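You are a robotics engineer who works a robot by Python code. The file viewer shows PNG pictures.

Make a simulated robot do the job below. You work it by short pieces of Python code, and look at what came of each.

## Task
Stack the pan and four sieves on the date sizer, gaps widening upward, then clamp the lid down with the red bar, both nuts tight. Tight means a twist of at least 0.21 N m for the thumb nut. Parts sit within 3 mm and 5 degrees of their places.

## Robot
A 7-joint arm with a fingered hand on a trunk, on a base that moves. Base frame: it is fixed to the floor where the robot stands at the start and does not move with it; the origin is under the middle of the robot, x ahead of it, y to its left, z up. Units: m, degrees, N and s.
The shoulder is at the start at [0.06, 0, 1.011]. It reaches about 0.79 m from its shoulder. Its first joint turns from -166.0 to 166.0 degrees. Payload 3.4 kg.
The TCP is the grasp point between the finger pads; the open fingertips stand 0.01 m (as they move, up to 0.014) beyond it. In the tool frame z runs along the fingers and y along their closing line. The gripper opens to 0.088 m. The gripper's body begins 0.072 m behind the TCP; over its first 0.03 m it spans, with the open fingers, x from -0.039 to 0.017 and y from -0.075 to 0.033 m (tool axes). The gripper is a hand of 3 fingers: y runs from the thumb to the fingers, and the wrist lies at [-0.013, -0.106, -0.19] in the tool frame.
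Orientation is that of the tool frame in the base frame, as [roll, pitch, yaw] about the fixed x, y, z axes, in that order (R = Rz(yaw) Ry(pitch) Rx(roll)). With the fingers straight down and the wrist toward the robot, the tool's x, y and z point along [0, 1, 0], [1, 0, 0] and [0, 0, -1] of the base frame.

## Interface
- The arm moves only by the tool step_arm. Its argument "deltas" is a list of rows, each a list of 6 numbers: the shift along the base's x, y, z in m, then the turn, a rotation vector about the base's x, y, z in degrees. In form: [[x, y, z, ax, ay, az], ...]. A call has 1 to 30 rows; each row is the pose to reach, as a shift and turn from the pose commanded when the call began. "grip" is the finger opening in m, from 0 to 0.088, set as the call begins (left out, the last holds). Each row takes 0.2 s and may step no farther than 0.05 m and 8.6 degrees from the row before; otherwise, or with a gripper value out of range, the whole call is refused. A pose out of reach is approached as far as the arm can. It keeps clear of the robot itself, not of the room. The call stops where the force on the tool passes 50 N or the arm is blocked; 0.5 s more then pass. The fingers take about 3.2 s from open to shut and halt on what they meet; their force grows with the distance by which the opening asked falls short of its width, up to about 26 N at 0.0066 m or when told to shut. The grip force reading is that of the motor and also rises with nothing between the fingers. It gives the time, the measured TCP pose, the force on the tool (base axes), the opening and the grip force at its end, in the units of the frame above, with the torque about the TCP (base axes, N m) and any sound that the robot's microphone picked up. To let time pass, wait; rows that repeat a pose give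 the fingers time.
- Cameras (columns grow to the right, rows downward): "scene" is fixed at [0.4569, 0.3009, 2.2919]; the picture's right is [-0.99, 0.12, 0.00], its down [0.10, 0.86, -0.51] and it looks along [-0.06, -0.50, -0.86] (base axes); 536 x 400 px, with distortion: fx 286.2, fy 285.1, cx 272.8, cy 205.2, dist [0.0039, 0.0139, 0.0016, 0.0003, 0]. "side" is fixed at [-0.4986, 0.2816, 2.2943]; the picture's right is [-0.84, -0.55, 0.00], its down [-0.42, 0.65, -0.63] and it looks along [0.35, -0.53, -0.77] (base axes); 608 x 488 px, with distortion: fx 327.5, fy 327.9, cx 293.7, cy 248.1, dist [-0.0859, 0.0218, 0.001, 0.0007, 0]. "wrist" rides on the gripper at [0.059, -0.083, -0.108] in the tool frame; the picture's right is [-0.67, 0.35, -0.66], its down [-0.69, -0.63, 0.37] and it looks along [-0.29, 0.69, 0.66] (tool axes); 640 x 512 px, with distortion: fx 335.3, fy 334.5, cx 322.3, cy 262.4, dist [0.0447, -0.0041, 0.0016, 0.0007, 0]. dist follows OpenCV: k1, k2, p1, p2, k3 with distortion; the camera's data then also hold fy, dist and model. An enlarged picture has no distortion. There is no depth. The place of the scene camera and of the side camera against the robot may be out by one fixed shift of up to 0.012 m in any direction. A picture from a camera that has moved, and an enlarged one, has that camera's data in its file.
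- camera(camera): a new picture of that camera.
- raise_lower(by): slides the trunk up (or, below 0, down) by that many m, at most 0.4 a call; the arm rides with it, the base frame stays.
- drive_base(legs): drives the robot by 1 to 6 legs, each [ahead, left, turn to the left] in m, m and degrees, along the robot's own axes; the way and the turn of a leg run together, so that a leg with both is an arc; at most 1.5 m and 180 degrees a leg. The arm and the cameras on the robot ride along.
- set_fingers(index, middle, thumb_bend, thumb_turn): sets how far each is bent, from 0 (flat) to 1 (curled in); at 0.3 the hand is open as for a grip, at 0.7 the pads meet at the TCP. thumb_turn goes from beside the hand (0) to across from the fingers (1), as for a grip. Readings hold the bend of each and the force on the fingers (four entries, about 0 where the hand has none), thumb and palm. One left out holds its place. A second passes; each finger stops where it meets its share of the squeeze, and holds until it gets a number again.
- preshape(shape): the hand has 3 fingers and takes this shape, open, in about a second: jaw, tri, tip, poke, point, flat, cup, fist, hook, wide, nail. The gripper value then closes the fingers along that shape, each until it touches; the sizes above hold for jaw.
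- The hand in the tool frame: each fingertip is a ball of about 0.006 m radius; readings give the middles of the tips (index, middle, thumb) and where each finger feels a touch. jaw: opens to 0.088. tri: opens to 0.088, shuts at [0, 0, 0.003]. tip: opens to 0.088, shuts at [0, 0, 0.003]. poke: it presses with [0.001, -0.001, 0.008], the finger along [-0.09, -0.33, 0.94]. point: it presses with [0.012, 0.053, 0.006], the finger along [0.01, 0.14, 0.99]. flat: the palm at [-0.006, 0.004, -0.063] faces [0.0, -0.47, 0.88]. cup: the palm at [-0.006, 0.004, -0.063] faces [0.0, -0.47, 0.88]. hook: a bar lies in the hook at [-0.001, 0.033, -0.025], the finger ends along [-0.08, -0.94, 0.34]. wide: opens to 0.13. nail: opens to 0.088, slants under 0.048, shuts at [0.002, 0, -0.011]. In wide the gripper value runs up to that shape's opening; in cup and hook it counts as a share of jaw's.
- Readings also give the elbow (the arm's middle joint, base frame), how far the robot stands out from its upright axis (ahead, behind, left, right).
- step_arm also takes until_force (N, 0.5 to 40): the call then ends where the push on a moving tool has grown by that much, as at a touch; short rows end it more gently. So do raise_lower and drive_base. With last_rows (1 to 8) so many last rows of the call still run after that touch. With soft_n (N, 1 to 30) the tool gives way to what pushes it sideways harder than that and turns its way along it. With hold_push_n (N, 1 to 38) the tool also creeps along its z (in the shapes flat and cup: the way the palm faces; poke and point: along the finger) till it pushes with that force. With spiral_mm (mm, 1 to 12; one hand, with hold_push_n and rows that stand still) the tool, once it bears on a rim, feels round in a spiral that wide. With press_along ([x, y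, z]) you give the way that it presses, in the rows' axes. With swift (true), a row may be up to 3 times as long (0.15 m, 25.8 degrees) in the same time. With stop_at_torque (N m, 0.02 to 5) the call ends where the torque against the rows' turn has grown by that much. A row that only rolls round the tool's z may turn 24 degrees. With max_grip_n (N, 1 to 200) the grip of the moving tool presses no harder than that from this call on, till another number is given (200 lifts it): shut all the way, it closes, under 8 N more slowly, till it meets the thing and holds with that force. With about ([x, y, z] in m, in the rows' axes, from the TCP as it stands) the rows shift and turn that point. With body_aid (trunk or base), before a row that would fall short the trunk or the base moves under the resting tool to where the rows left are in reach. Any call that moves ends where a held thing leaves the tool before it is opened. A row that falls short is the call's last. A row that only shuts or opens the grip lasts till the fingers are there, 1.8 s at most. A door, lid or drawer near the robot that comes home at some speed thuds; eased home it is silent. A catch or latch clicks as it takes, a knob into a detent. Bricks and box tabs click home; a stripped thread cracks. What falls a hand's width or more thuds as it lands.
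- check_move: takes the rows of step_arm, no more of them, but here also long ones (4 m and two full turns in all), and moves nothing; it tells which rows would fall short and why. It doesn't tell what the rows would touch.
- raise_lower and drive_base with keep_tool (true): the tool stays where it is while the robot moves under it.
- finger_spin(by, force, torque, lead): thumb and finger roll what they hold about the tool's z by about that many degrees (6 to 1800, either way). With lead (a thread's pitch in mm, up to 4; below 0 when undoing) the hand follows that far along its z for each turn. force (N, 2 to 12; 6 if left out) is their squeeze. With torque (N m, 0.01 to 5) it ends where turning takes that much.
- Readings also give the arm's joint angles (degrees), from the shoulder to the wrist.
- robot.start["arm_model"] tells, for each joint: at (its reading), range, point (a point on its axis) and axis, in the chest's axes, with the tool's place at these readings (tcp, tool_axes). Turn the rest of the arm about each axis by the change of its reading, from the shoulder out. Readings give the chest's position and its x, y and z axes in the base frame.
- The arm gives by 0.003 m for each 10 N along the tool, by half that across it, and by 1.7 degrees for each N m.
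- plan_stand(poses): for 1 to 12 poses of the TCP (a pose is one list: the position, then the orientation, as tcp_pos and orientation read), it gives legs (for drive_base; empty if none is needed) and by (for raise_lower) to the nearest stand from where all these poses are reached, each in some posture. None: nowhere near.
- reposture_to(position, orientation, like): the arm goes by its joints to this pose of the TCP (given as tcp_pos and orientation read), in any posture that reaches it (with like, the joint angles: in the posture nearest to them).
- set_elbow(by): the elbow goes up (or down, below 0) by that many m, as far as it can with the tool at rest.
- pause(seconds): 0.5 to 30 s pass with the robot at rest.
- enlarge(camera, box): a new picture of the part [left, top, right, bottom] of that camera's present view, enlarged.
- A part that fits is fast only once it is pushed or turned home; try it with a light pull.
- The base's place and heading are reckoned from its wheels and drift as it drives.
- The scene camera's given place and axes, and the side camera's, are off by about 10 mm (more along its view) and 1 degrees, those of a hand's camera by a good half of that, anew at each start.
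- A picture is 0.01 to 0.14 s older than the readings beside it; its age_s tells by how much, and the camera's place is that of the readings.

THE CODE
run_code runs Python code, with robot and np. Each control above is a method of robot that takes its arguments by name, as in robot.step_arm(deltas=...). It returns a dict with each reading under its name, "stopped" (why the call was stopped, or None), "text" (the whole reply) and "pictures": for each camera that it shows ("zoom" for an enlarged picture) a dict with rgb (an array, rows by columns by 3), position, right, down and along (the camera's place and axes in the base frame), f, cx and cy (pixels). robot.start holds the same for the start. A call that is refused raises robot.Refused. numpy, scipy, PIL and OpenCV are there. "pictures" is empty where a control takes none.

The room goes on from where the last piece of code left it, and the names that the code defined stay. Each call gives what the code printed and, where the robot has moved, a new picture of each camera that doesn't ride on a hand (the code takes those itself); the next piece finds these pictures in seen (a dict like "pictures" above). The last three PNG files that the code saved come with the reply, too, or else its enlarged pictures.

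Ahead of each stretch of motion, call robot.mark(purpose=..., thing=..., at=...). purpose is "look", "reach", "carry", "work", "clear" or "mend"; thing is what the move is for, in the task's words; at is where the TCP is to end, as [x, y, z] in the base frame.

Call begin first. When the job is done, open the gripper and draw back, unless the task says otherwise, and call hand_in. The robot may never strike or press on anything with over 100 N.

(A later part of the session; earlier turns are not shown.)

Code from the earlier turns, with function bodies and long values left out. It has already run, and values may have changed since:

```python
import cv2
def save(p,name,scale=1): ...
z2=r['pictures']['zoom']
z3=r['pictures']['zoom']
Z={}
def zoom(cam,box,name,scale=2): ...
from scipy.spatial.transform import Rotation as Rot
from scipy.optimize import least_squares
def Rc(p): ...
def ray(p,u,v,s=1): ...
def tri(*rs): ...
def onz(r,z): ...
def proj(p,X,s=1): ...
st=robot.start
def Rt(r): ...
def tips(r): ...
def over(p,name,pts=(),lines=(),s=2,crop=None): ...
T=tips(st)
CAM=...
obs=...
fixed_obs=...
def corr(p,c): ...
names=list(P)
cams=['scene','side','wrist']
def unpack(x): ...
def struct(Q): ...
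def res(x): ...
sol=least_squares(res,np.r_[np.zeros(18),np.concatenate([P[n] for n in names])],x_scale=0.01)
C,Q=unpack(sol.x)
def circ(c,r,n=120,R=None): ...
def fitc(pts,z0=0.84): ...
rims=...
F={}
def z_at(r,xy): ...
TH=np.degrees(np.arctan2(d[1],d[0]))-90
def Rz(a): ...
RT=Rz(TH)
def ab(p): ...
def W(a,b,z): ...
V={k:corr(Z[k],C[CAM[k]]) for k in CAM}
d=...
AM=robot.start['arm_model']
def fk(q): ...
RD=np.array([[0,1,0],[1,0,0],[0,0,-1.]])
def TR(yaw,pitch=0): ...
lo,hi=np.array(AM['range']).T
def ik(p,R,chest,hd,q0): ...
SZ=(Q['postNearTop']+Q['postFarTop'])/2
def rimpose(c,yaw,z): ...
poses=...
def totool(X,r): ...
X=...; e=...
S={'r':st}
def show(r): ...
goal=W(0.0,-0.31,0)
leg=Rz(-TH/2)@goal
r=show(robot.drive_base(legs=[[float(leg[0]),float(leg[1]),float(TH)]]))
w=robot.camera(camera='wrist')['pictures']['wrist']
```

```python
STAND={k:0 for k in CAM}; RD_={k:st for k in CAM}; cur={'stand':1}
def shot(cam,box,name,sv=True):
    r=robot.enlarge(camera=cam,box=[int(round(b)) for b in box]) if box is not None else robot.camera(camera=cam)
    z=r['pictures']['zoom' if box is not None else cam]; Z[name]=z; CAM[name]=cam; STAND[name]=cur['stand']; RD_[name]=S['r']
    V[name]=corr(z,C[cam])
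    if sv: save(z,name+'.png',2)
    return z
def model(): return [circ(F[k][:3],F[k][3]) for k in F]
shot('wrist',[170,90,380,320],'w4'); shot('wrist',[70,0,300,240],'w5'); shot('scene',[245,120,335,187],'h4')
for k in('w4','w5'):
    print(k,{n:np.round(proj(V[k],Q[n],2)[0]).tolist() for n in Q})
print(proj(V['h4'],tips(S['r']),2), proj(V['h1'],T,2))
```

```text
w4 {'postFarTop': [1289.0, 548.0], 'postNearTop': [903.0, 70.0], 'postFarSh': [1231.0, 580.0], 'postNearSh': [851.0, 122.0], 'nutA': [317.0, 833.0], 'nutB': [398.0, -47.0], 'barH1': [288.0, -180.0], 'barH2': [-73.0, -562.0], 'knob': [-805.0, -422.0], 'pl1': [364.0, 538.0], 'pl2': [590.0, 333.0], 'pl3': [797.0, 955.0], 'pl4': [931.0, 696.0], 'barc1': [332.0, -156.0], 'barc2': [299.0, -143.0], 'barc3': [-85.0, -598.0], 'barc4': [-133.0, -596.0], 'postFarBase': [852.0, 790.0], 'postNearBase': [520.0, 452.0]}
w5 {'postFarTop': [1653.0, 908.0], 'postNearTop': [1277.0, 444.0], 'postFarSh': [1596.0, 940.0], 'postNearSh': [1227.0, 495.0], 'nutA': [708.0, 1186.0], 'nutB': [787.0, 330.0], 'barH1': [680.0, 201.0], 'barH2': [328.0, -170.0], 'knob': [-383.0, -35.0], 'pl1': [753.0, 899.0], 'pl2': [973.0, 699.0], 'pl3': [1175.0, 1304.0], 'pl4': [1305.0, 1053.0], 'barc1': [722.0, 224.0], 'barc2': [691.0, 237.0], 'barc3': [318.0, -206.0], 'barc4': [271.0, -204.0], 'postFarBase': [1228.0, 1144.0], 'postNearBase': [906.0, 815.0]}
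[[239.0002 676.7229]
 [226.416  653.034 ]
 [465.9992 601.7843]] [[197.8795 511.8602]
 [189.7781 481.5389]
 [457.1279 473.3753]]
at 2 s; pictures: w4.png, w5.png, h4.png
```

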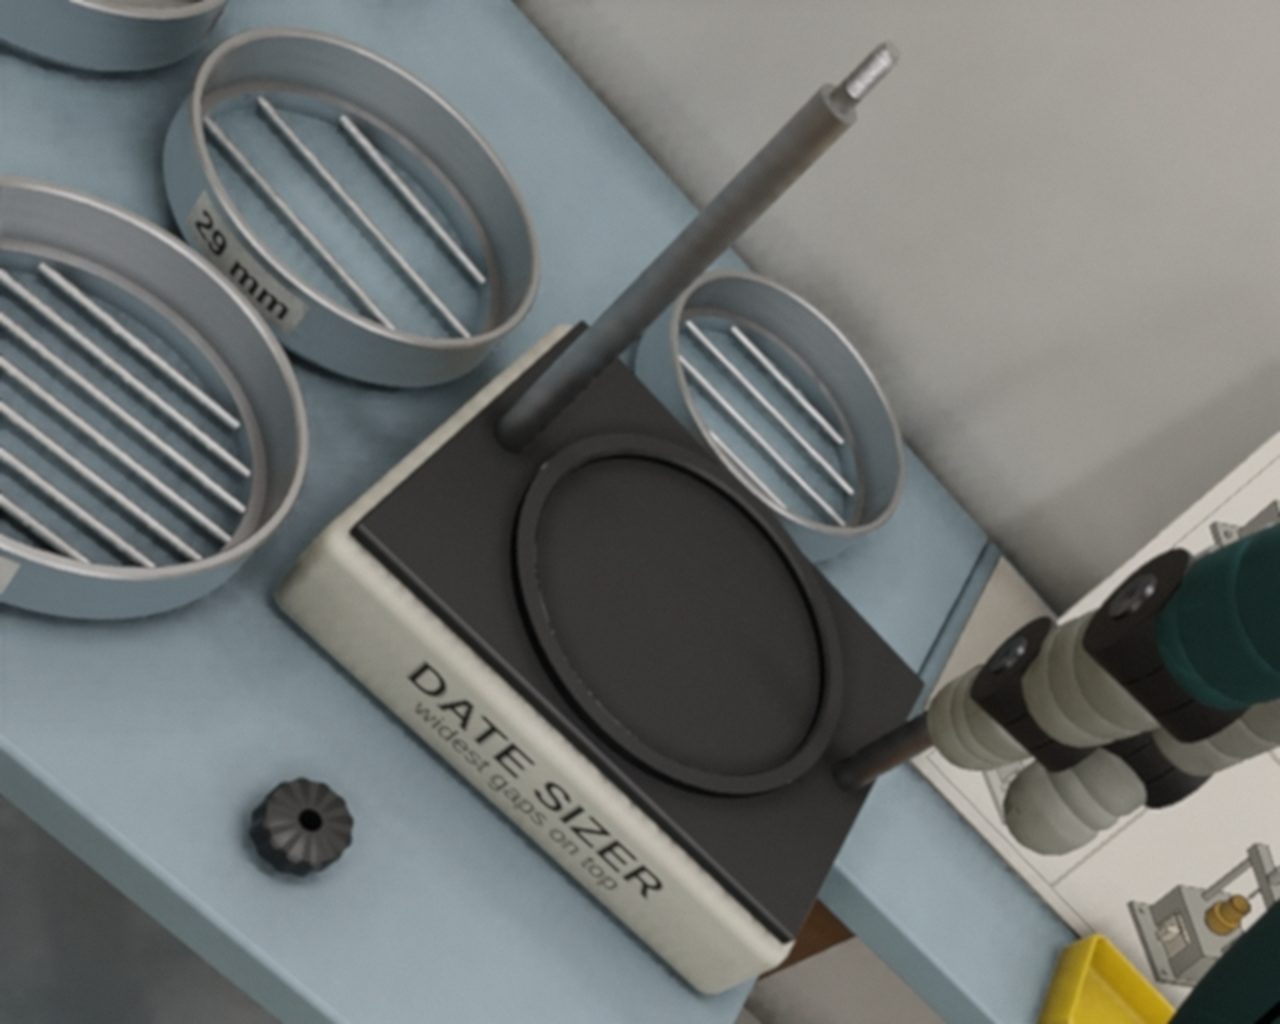

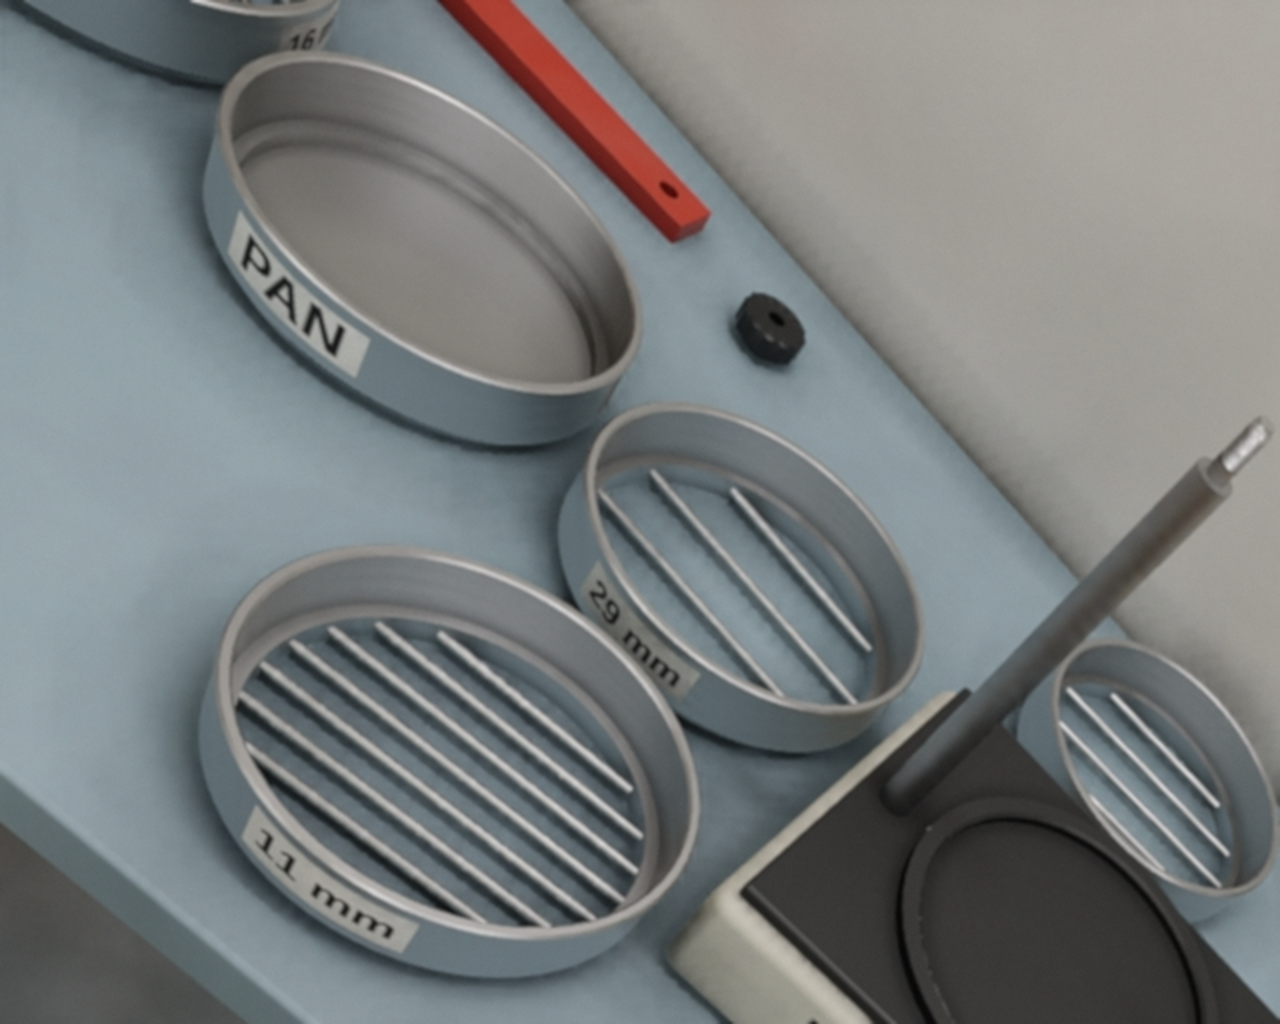

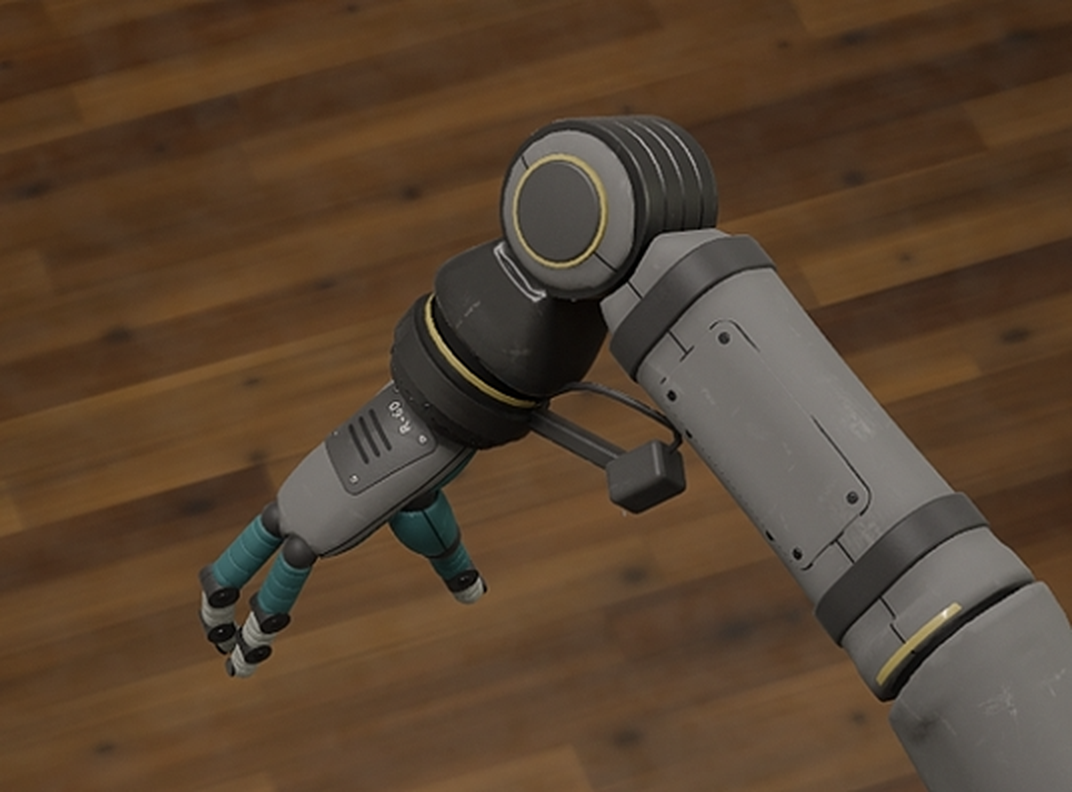

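```python
obs+=[('w4','postNearTop',889,52,2),('w4','postNearSh',839,103,2),('w4','nutA',310,820,1.5),('w4','pl1',358,525,2),('w4','pl2',583,321,2),('w4','pl3',788,939,2),('w4','pl4',924,685,2),('w4','postFarBase',846,777,3),('w4','postNearBase',512,437,3),
('w5','nutB',776,318,1.5),('w5','barH1',669,189,1.5),('w5','barc1',711,213,2),('w5','barc2',681,225,3)]
fixed_obs+=[('h4',tips(S['r'])[0],241,667,4),('h4',tips(S['r'])[2],470,592,5)]
from scipy.spatial.transform import Slerp
def cur_pose(): r=S['r']; return np.array(r['tcp_pos'],float),Rt(r)
def plan(wps,v=0.04,w=7.0,rnd=0.04,start=None):
    "rows through waypoints [(p,R)], corners rounded, eased at both ends"
    p0,R0=cur_pose() if start is None else start
    X=[np.zeros(6)]+[np.r_[np.array(p)-p0,np.degrees(Rot.from_matrix(R@R0.T).as_rotvec())] for p,R in wps]
    sc=np.r_[[1/v]*3,[1/w]*3]; L=lambda d:max(np.linalg.norm(d[:3])/v,np.linalg.norm(d[3:])/w)
    pts=[X[0]]
    for i in range(1,len(X)-1):
        a,b=X[i-1]-X[i],X[i+1]-X[i]; rr=rnd[i-1] if hasattr(rnd,'__len__') else rnd
        A=X[i]+a*min(0.5,rr/v/max(L(a),1e-9)); B=X[i]+b*min(0.5,rr/v/max(L(b),1e-9))
        pts+=[(1-t)**2*A+2*t*(1-t)*X[i]+t*t*B for t in np.linspace(0,1,12)]
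    pts=np.array(pts+[X[-1]]); s=np.r_[0,np.cumsum([L(d) for d in np.diff(pts,axis=0)])]
    n=1
    while True:
        prof=np.array([min(1,0.4*(i+1),0.3*(n-i)) for i in range(n)])
        if prof.sum()>=s[-1]: break
        n+=1
    ss=np.cumsum(prof)/prof.sum()*s[-1]
    return np.array([[np.interp(t,s,pts[:,j]) for j in range(6)] for t in ss])
def go(wps,v=0.04,w=7.0,rnd=0.04,check=True,**kw):
    rows=plan(wps,v,w,rnd); assert len(rows)<=30,len(rows)
    if check:
        c=robot.check_move(deltas=rows.tolist()); print('check:',c['text'][:400])
    return show(robot.step_arm(deltas=rows.tolist(),**kw))
p,R=rimpose(F['pan'],0,0.885); R=TR(0,12)
wps=[(W(0.50,-0.33,1.0),TR(0,8)),(p,R)]
rows=plan(wps,rnd=0.1); print(len(rows)); c=robot.check_move(deltas=rows.tolist()); print(c)
```

```text
17
{'stopped': None, 'text': 'every row is in reach\nfingertips at the last pose, as now bent (base frame): [[0.705, -0.086, 0.893], [0.71, -0.099, 0.892], [0.612, -0.112, 0.874]]', 'every row is in reach': '', 'fingertips at the last pose, as now bent (base frame)': [[0.705, -0.086, 0.893], [0.71, -0.099, 0.892], [0.612, -0.112, 0.874]], 'pictures': {}}
at 2 s; pictures: scene, side
```

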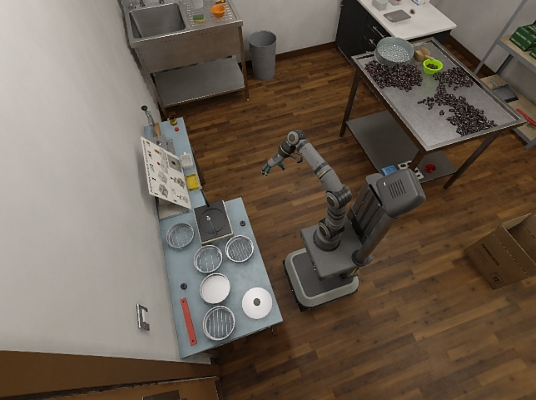

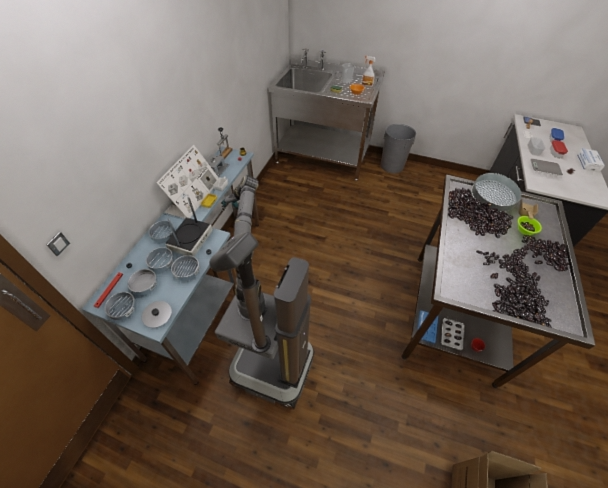

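```python
def go(wps,v=0.04,w=7.0,rnd=0.04,**kw):
    rows=plan(wps,v,w,rnd); assert len(rows)<=30,len(rows)
    c=robot.check_move(deltas=rows.tolist()); assert c['text'].startswith('every row is in reach'),c['text']
    return show(robot.step_arm(deltas=rows.tolist(),**kw))
r=go(wps,rnd=0.1,grip=0.024); print(r['fingertips'],r['joint angles'],r['bend'])
shot('wrist',None,'w6'); 
def around(cam,X,half):
    p=dict(seen[cam]) if cam!='wrist' else robot.camera(camera='wrist')['pictures']['wrist']
    u,v=proj(corr(p,C[cam]),X)[0]; H,Wd=p['rgb'].shape[:2]; hv=half*H/Wd
    u=np.clip(u,half,Wd-half); v=np.clip(v,hv,H-hv); return [u-half,v-hv,u+half,v+hv]
shot('scene',around('scene',np.array(r['tcp_pos']),45),'h6'); shot('side',around('side',np.array(r['tcp_pos']),50),'h7')
print({n:np.round(proj(V['w6'],Q[n],2)[0]).tolist() for n in Q}); print(proj(V['h6'],tips(r),2),proj(V['h7'],tips(r),2))
```

```text
t 6.8 ab [ 0.6217 -0.2426  0.8851] ori [167.9, 0.3, 102.6] F [0.4, 0.0, 0.6] T [0.0, 0.0, -0.01] gap 0.0253 gf 0.2 stop None
   > joints allow a turn about the tool's z of: [110.0, 0.0]
[[0.0055, 0.018, 0.0035], [-0.0094, 0.0177, 0.0031], [-0.0006, -0.0189, 0.002]] [-10.1, 29.6, -5.9, 100.3, -55.1, 2.3, 60.4] [0.59, 0.59, 0.58, 1.0]
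{'postFarTop': [2545.0, 1576.0], 'postNearTop': [2647.0, 1253.0], 'postFarSh': [2409.0, 1583.0], 'postNearSh': [2424.0, 1273.0], 'nutA': [1412.0, 2568.0], 'nutB': [728.0, 501.0], 'barH1': [634.0, 398.0], 'barH2': [339.0, 87.0], 'knob': [-1099.0, 730.0], 'pl1': [1343.0, 1820.0], 'pl2': [1060.0, 934.0], 'pl3': [1671.0, 1995.0], 'pl4': [1298.0, 1180.0], 'barc1': [658.0, 410.0], 'barc2': [650.0, 431.0], 'barc3': [323.0, 53.0], 'barc4': [287.0, 52.0], 'postFarBase': [1423.0, 1463.0], 'postNearBase': [1173.0, 1234.0]}
[[492.7976 424.1531]
 [484.8587 389.9753]
 [575.4092 386.0479]] [[580.6591 478.3391]
 [601.4183 452.1692]
 [661.8765 498.6551]]
at 7 s; pictures: scene, side, w6.png, h6.png, h7.png
```

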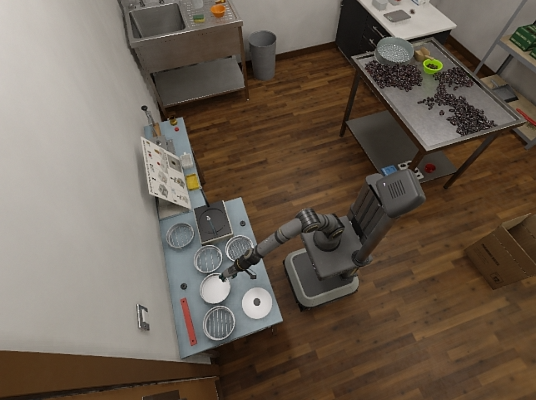

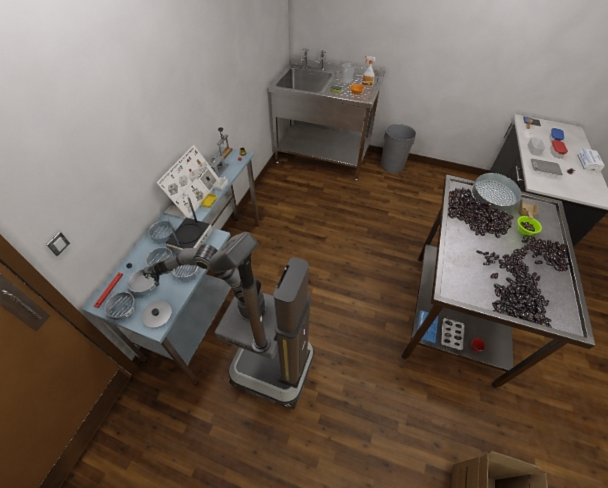

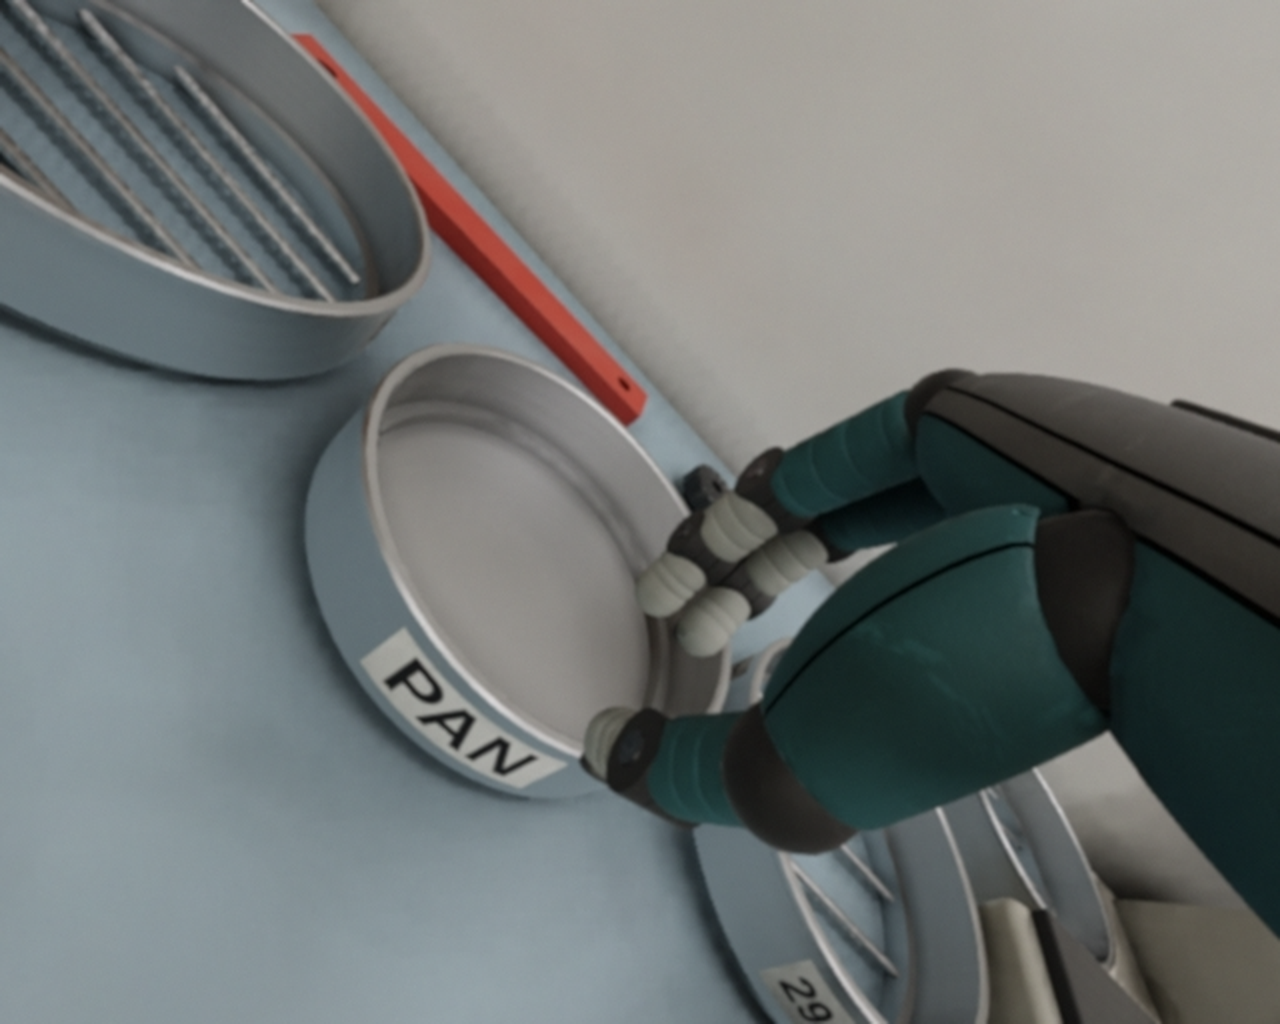

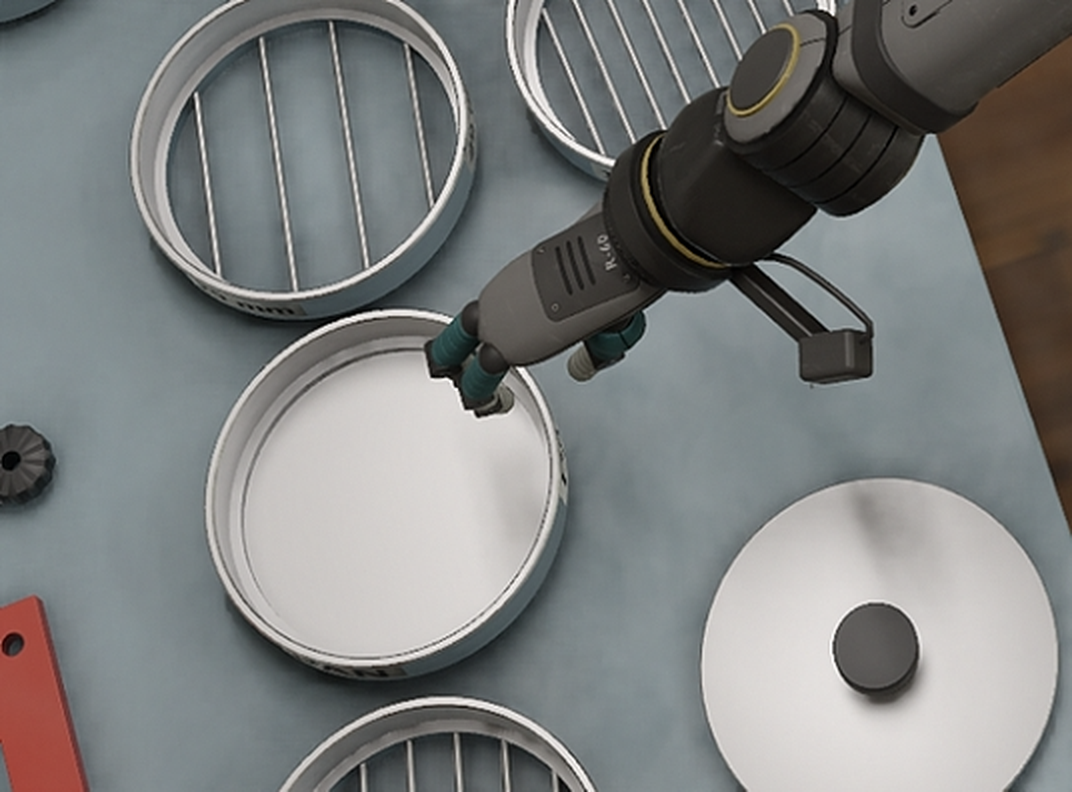

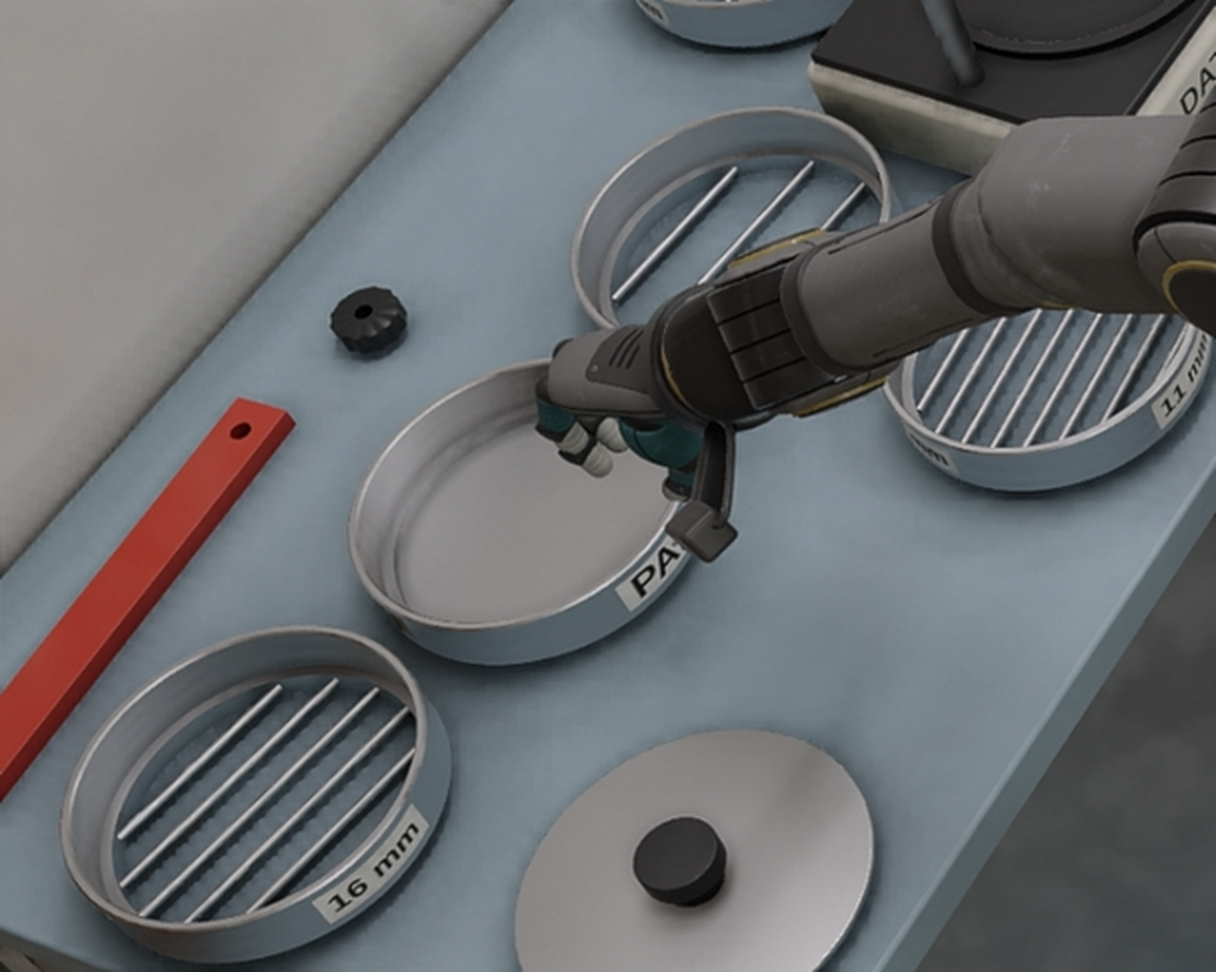

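```python
from scipy.ndimage import map_coordinates, gaussian_filter1d
def ridge(p,c,r,Rm=None,n=90,search=4,th=0.003,minc=4):
    "rim centre-line points (in 2x pixels) near the predicted circle"
    img=np.asarray(p['rgb']).astype(float); g=img[...,0]*1.5-img[...,2]*0.5
    L=circ(c,r,n,Rm); q=proj(p,L); t=np.roll(q,-1,0)-np.roll(q,1,0); t/=np.linalg.norm(t,axis=1)[:,None]; nn=np.c_[t[:,1],-t[:,0]]
    out=[]; H,Wd=g.shape
    for i in range(n):
        dep=(L[i]-p['position'])@p['along']
        if dep<0.03: continue
        wpx=th*p['f']/dep; m=search+2*wpx
        if not(m<q[i,0]<Wd-m and m<q[i,1]<H-m): continue
        s=np.arange(-m,m,0.1); pr=0
        for k in(-1.5,-.5,.5,1.5):
            xy=q[i]+s[:,None]*nn[i]+k*t[i]; pr=pr+map_coordinates(g,[xy[:,1],xy[:,0]],order=1)/4
        sg=max(wpx*0.5,0.9); rs=-gaussian_filter1d(pr,sg*10,order=2,mode='nearest',truncate=6)*(sg*10)**2
        ok=np.where(abs(s)<=search)[0]; j=ok[np.argmax(rs[ok])]
        if j in(ok[0],ok[-1]) or rs[j]<minc: continue
        out.append((q[i]+s[j]*nn[i]+0.5)*2-0.5)
    return np.array(out).reshape(-1,2)
def rays(p,uv,s=2):
    uv=(np.array(uv,float).reshape(-1,2)+0.5)/s-0.5
    if p.get('dist') is not None:
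        K=np.array([[p['f'],0,p['cx']],[0,p.get('fy',p['f']),p['cy']],[0,0,1]])
        xy=cv2.undistortPoints(uv[:,None],K,np.array(p['dist'],float))[:,0]
    else: xy=(uv-[p['cx'],p['cy']])/p['f']
    d=np.c_[xy,np.ones(len(xy))]@Rc(p); return np.array(p['position']),d/np.linalg.norm(d,axis=1)[:,None]
def cres(p,uv,c,r,nrm=np.array([0,0,1.])):
    "distance (m) between rays and a circle"
    o,d=rays(p,uv); t=((c-o)@nrm)/(d@nrm); X=o+d*t[:,None]-c; rr=np.linalg.norm(X,axis=1); e=X/rr[:,None]
    m=np.cross(np.cross(nrm,e),d); m/=np.linalg.norm(m,axis=1)[:,None]
    return (rr-r)*abs((m*e).sum(1))
obs+=[('w6','barH1',625,384,1.5),('w6','barc1',647,397,2),('w6','nutB',718,486,2.5),('w6','barc3',310,35,2),('w6','pl2',1047,910,2.5)]
fixed_obs+=[('h6',tips(r)[0],501,401,5),('h6',tips(r)[2],581,368,4),('h7',tips(r)[0],599,463,4)]
rims['pan']['w6']=[(455,350),(369,450),(382,540),(440,645),(500,712),(727,665),(600,410)]
rims['s16']['w6']=[(0,180),(330,308),(424,245),(245,2)]
rims['s29']['w6']=[(783,855),(875,1020),(940,812),(984,980)]
rims['pan']['w5']=[(224,120),(305,55),(638,320),(550,389)]
rims['s11']['w5']=[(224,680),(385,551),(694,800),(530,934)]
rims['s29']['w4']=[(197,110),(275,34),(535,260),(440,344)]
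rims['s22']['w4']=[(675,335),(725,276),(901,460),(840,531)]
rims['ringin']['w4']=[(535,560),(630,455),(824,670),(730,779)]
rims['ringout']['w4']=[(517,550),(625,435),(842,675),(735,793)]
cn=list(F); DR={0:np.zeros(6),1:np.zeros(6)}
PIV=np.array([0.7,-0.3,0.85])
def drift(p,d):
    q=dict(p); R=Rot.from_rotvec(d[3:]).as_matrix(); q['position']=R@(np.array(p['position'])-PIV)+PIV+d[:3]
    for k in('right','down','along'): q[k]=R@np.array(p[k])
    return q
def driftX(X,d): return Rot.from_rotvec(d[3:]).as_matrix()@(X-PIV)+PIV+d[:3]
def views(C,DR,keys=None):
    return {k:drift(corr(Z[k],C[CAM[k]]),DR[STAND[k] if CAM[k]=='wrist' else 0]) for k in (keys or CAM)}
def BA():
    global C,Q,F,DR,V,sol
    old=[s for s in DR if s!=cur['stand']]
    keys=list({o[0] for o in obs}|{o[0] for o in fixed_obs}|{k for v in rims.values() for k in v})
    def up(x):
        C_={c:x[6*i:6*i+6] for i,c in enumerate(cams)}; i=18
        Q_={n:x[i+3*j:i+3*j+3] for j,n in enumerate(names)}; i+=3*len(names)
        F_={n:x[i+4*j:i+4*j+4] for j,n in enumerate(cn)}; i+=4*len(cn)
        D_={s:x[i+6*j:i+6*j+6] for j,s in enumerate(old)}; D_[cur['stand']]=np.zeros(6)
        return C_,Q_,F_,D_
    def f(x):
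        C_,Q_,F_,D_=up(x); V_=views(C_,D_,keys); r=[]
        for k,n,u,v,s in obs: r+=list((proj(V_[k],Q_[n],2)[0]-[u,v])/s)
        for k,X,u,v,s in fixed_obs: r+=list((proj(V_[k],driftX(X,D_[STAND[k]]),2)[0]-[u,v])/s)
        for n in cn:
            for k,uv in rims[n].items():
                if len(uv): r+=list(cres(V_[k],uv,F_[n][:3],F_[n][3])/(0.0005*max(1,np.sqrt(len(uv)/12))))
        for c in cams:
            sp,sa=(0.004,0.4) if c=='wrist' else (0.011,0.7)
            r+=list(C_[c][:3]/sp)+list(np.degrees(C_[c][3:])/sa)
        for s in old: r+=list(D_[s]/[0.02,0.02,0.0005,0.0007,0.0007,0.02])
        for n in('s11','s16','s22','s29'): r+=list((F_[n][2:]-F_['pan'][2:])/0.0001)
        mid=(Q_['postNearTop']+Q_['postFarTop'])/2
        r+=list((F_['ringin'][:3]-F_['ringout'][:3])/0.0002)+list((F_['lid'][:2]-F_['knob'][:2])/0.0002)+list((F_['ringin'][:2]-mid[:2])/0.001)
        return np.array(r+struct(Q_))
    x0=np.concatenate([C[c] for c in cams]+[Q[n] for n in names]+[F[n] for n in cn]+[DR[s] for s in old])
    sol=least_squares(f,x0,x_scale=0.01,loss='soft_l1',f_scale=1.5,max_nfev=15)
    C,Q,F,DR=up(sol.x); V=views(C,DR); sd=up(np.sqrt(np.diag(np.linalg.inv(sol.jac.T@sol.jac))))
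    print('cost',sol.cost,len(sol.fun))
    for c in cams: print(c,C[c][:3],np.degrees(C[c][3:]),sd[0][c][:3],np.degrees(sd[0][c][3:]))
    for s in old: print('drift',s,DR[s][:3],np.degrees(DR[s][3:]))
    for n in cn: print(n,ab(F[n]),round(F[n][3],4),sd[2][n])
    for n in ['nutA','nutB','barH1','barH2','postNearTop','postFarTop','postNearSh','pl1']: print(n,ab(Q[n]))
BA()
over(V['w6'],'a',tips(r),model()); over(V['w4'],'b',Q.values(),model())
```

```text
cost 186.2682025232923 377
scene [-0.0107  0.0004 -0.0074] [ 0.4381  0.544  -0.0343] [0.0038 0.0032 0.0026] [0.123  0.1587 0.0932]
side [-0.0071 -0.0066  0.0099] [ 0.021  -0.0876 -0.3623] [0.003  0.003  0.0029] [0.0952 0.1133 0.0822]
wrist [-0.0012  0.0061  0.0047] [-0.504  -0.2305 -0.2202] [0.0012 0.0019 0.0017] [0.0702 0.0576 0.0694]
drift 0 [0.001  0.0059 0.0001] [-0.0234 -0.0048  0.1005]
pan [ 0.6946 -0.2398  0.8417] 0.074 [0.0012 0.0016 0.0021 0.0001]
s11 [ 0.521  -0.4056  0.8417] 0.074 [0.001  0.0016 0.0021 0.0002]
s16 [ 0.7142 -0.0745  0.8417] 0.074 [0.0014 0.0016 0.0021 0.0002]
s22 [ 0.8119 -0.592   0.8415] 0.0739 [0.0014 0.0019 0.0021 0.0002]
s29 [ 0.6945 -0.4046  0.8417] 0.074 [0.0012 0.0017 0.0021 0.0002]
lid [ 0.515  -0.1078  0.8151] 0.0756 [0.0012 0.0016 0.0023 0.0002]
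ringin [ 0.6203 -0.6088  0.8697] 0.0713 [0.0011 0.0018 0.0022 0.0002]
ringout [ 0.6206 -0.6088  0.8701] 0.0799 [0.0011 0.0018 0.0022 0.0002]
knob [ 0.5151 -0.1078  0.8391] 0.0179 [0.0012 0.0016 0.0023 0.0002]
nutA [ 0.463  -0.5579  0.8211]
nutB [ 0.8476 -0.3089  0.8211]
barH1 [ 0.8622 -0.2332  0.8147]
barH2 [ 0.8514 -0.041   0.8147]
postNearTop [ 0.6228 -0.5131  1.0821]
postFarTop [ 0.6229 -0.7056  1.0821]
postNearSh [ 0.6228 -0.513   1.0589]
pl1 [ 0.5363 -0.4989  0.8633]
at 7 s; pictures: a.png, b.png
```

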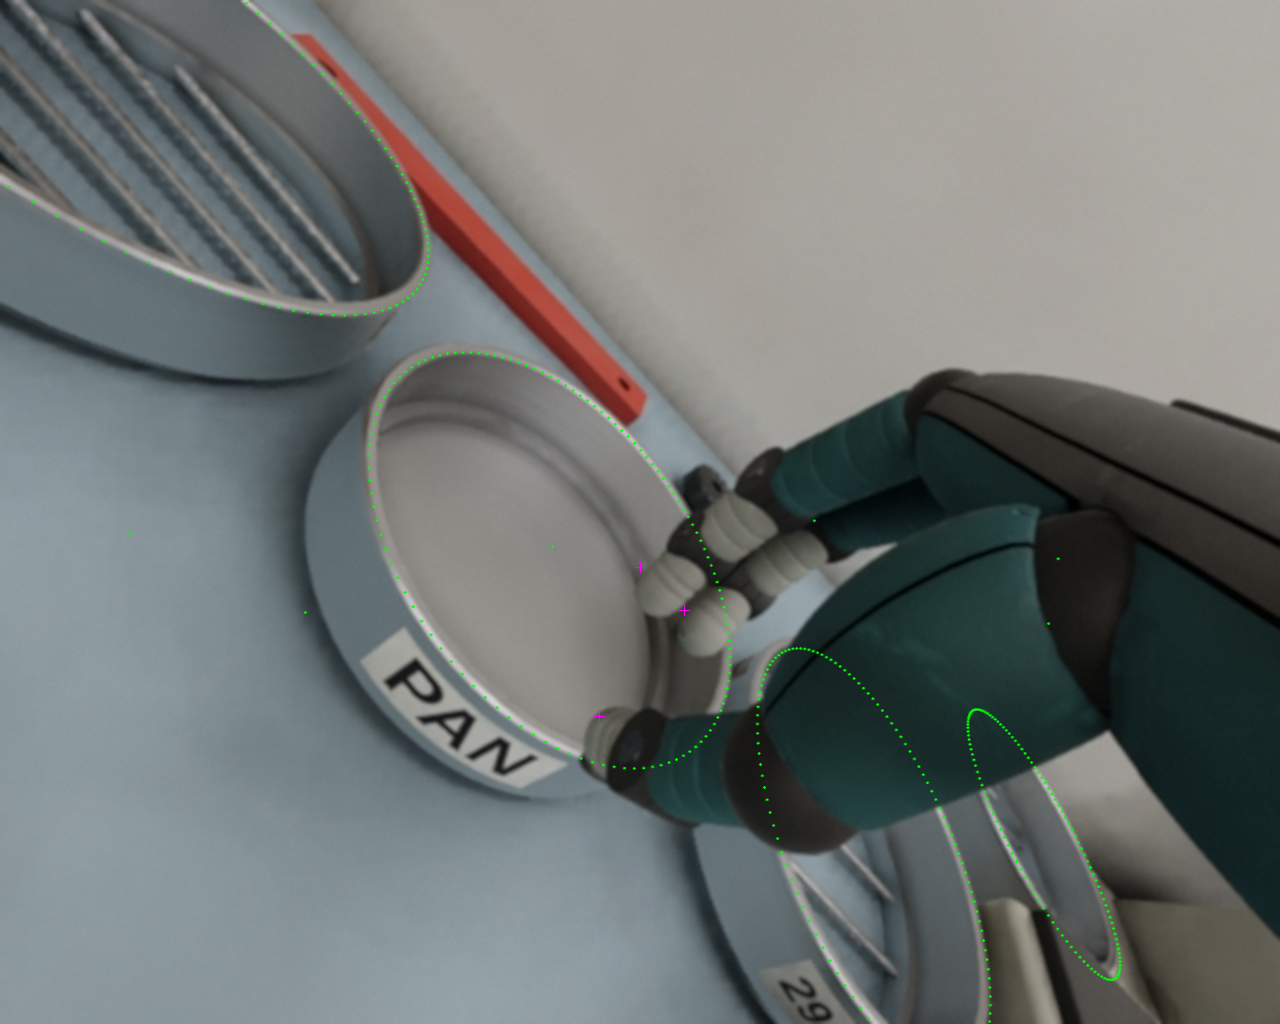

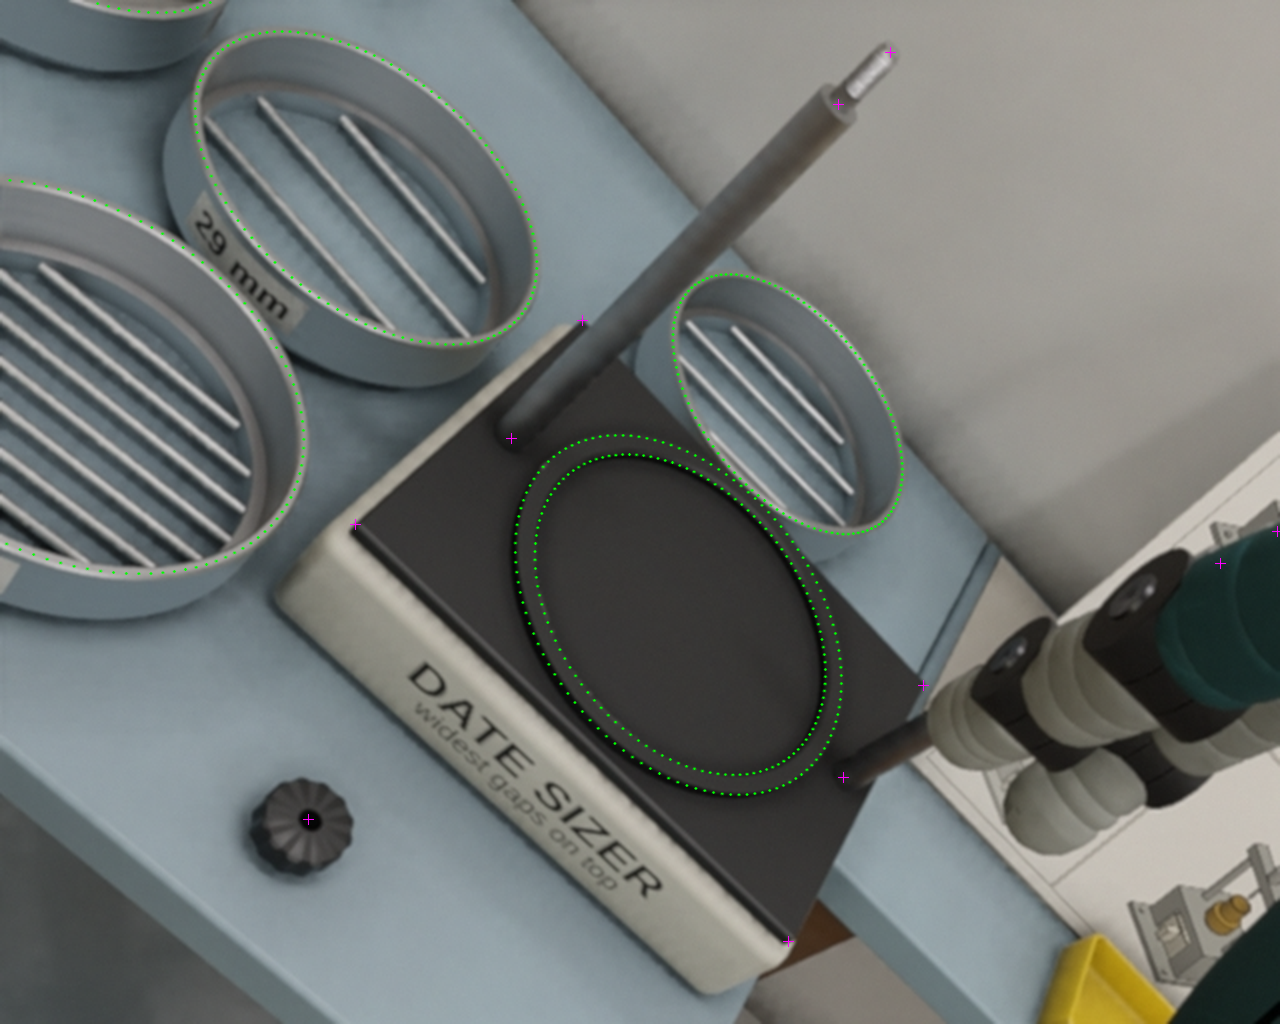

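```python
POSE={k:(0 if STAND[k]==0 else (1 if k in('w4','w5','h4') else 2)) for k in CAM}
PE={i:np.zeros(6) for i in range(3)}
fixed_obs+=[('w6',tips(r)[0],662,592,4),('w6',tips(r)[1],703,633,4),('w6',tips(r)[2],614,742,6)]
def mv(p,d,piv):
    q=dict(p); R=Rot.from_rotvec(d[3:]).as_matrix(); q['position']=R@(np.array(p['position'])-piv)+piv+d[:3]
    for k in('right','down','along'): q[k]=R@np.array(p[k])
    return q
def mvX(X,d,piv): return Rot.from_rotvec(d[3:]).as_matrix()@(X-piv)+piv+d[:3]
def views(C,DR,PE,keys=None):
    out={}
    for k in (keys or CAM):
        p=corr(Z[k],C[CAM[k]])
        if CAM[k]=='wrist':
            if POSE.get(k) in PE: p=mv(p,PE[POSE[k]],np.array(RD_[k]['tcp_pos']))
            p=drift(p,DR[STAND[k]])
        else: p=drift(p,DR[0])
        out[k]=p
    return out
def BA(pe=(0.002,0.3)):
    global C,Q,F,DR,PE,V,sol
    old=[s for s in DR if s!=cur['stand']]; ps=list(PE)
    keys=list({o[0] for o in obs}|{o[0] for o in fixed_obs}|{k for v in rims.values() for k in v})
    def up(x):
        C_={c:x[6*i:6*i+6] for i,c in enumerate(cams)}; i=18
        Q_={n:x[i+3*j:i+3*j+3] for j,n in enumerate(names)}; i+=3*len(names)
        F_={n:x[i+4*j:i+4*j+4] for j,n in enumerate(cn)}; i+=4*len(cn)
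        D_={s:x[i+6*j:i+6*j+6] for j,s in enumerate(old)}; D_[cur['stand']]=np.zeros(6); i+=6*len(old)
        E_={s:x[i+6*j:i+6*j+6] for j,s in enumerate(ps)}
        return C_,Q_,F_,D_,E_
    def f(x):
        C_,Q_,F_,D_,E_=up(x); V_=views(C_,D_,E_,keys); r=[]
        for k,n,u,v,s in obs: r+=list((proj(V_[k],Q_[n],2)[0]-[u,v])/s)
        for k,X,u,v,s in fixed_obs: r+=list((proj(V_[k],driftX(mvX(X,E_[POSE[k]],np.array(RD_[k]['tcp_pos'])),D_[STAND[k]]),2)[0]-[u,v])/s)
        for n in cn:
            for k,uv in rims[n].items():
                if len(uv): r+=list(cres(V_[k],uv,F_[n][:3],F_[n][3])/(0.0005*max(1,np.sqrt(len(uv)/12))))
        for c in cams:
            sp,sa=(0.004,0.4) if c=='wrist' else (0.011,0.7)
            r+=list(C_[c][:3]/sp)+list(np.degrees(C_[c][3:])/sa)
        for s in old: r+=list(D_[s]/[0.02,0.02,0.0005,0.0007,0.0007,0.02])
        for s in ps: r+=list(E_[s][:3]/pe[0])+list(np.degrees(E_[s][3:])/pe[1])
        for n in('s11','s16','s22','s29'): r+=list((F_[n][2:]-F_['pan'][2:])/0.0001)
        mid=(Q_['postNearTop']+Q_['postFarTop'])/2
        r+=list((F_['ringin'][:3]-F_['ringout'][:3])/0.0002)+list((F_['lid'][:2]-F_['knob'][:2])/0.0002)+list((F_['ringin'][:2]-mid[:2])/0.001)
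        return np.array(r+struct(Q_))
    x0=np.concatenate([C[c] for c in cams]+[Q[n] for n in names]+[F[n] for n in cn]+[DR[s] for s in old]+[PE[s] for s in ps])
    sol=least_squares(f,x0,x_scale=0.01,max_nfev=12)
    C,Q,F,DR,PE=up(sol.x); V=views(C,DR,PE); sd=up(np.sqrt(np.diag(np.linalg.inv(sol.jac.T@sol.jac))))
    print('cost',sol.cost,len(sol.fun),sol.status)
    for c in cams: print(c,C[c][:3],np.degrees(C[c][3:]),sd[0][c][:3],np.degrees(sd[0][c][3:]))
    for s in old: print('drift',s,DR[s][:3],np.degrees(DR[s][3:]))
    for s in ps: print('pose err',s,ab(PE[s][:3]),np.degrees(ab(PE[s][3:])))
    for n in cn: print(n,ab(F[n]),round(F[n][3],4))
    for n in ['nutA','nutB','barH1','barH2','postNearTop','postFarTop','postNearSh','pl1']: print(n,ab(Q[n]))
BA()
for o,e in zip(obs+fixed_obs,sol.fun.reshape(-1)[:2*len(obs+fixed_obs)].reshape(-1,2)):
    if abs(e).max()>1.5: print(o,e)
over(V['w6'],'a',[mvX(X,PE[2],np.array(r['tcp_pos'])) for X in tips(r)],model())
```

```text
cost 135.77965895920622 401 4
scene [-0.0045  0.004  -0.0086] [ 0.4766  0.8356 -0.0764] [0.0043 0.0032 0.0048] [0.1062 0.175  0.2405]
side [-0.0048 -0.0008  0.0111] [-0.0773  0.1348 -0.3926] [0.005  0.0032 0.0053] [0.081  0.1834 0.2172]
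wrist [-0.0051  0.0009  0.0056] [-0.4532 -0.3062 -0.158 ] [0.0006 0.0007 0.0011] [0.2021 0.177  0.1886]
drift 0 [ 0.0013  0.0071 -0.0001] [ 0.0001 -0.0087  0.3172]
pose err 0 [-0.0004  0.0001 -0.001 ] [-0.0458 -0.1797  0.0545]
pose err 1 [0.0008 0.0009 0.0006] [ 0.0007 -0.1271  0.0516]
pose err 2 [-0.0008 -0.0009  0.0005] [-0.0054 -0.0818 -0.0513]
pan [ 0.6973 -0.2342  0.8416] 0.0741
s11 [ 0.5246 -0.4002  0.8416] 0.0741
s16 [ 0.7162 -0.0687  0.8416] 0.0741
s22 [ 0.8173 -0.5859  0.8416] 0.074
s29 [ 0.6985 -0.3986  0.8415] 0.0741
lid [ 0.5174 -0.1031  0.8143] 0.0756
ringin [ 0.6253 -0.6032  0.8692] 0.0716
ringout [ 0.6256 -0.6033  0.8695] 0.08
knob [ 0.5174 -0.103   0.8381] 0.0179
nutA [ 0.4675 -0.5523  0.8211]
nutB [ 0.8513 -0.3025  0.8211]
barH1 [ 0.8657 -0.227   0.8145]
barH2 [ 0.8536 -0.0345  0.8145]
postNearTop [ 0.6262 -0.5069  1.0822]
postFarTop [ 0.6276 -0.6997  1.0822]
postNearSh [ 0.6262 -0.5068  1.0591]
pl1 [ 0.5403 -0.4931  0.8635]
('s1', 'pl2', 428, 649, 1.5) [-0.0421 -1.9689]
at 7 s; pictures: a.png
```

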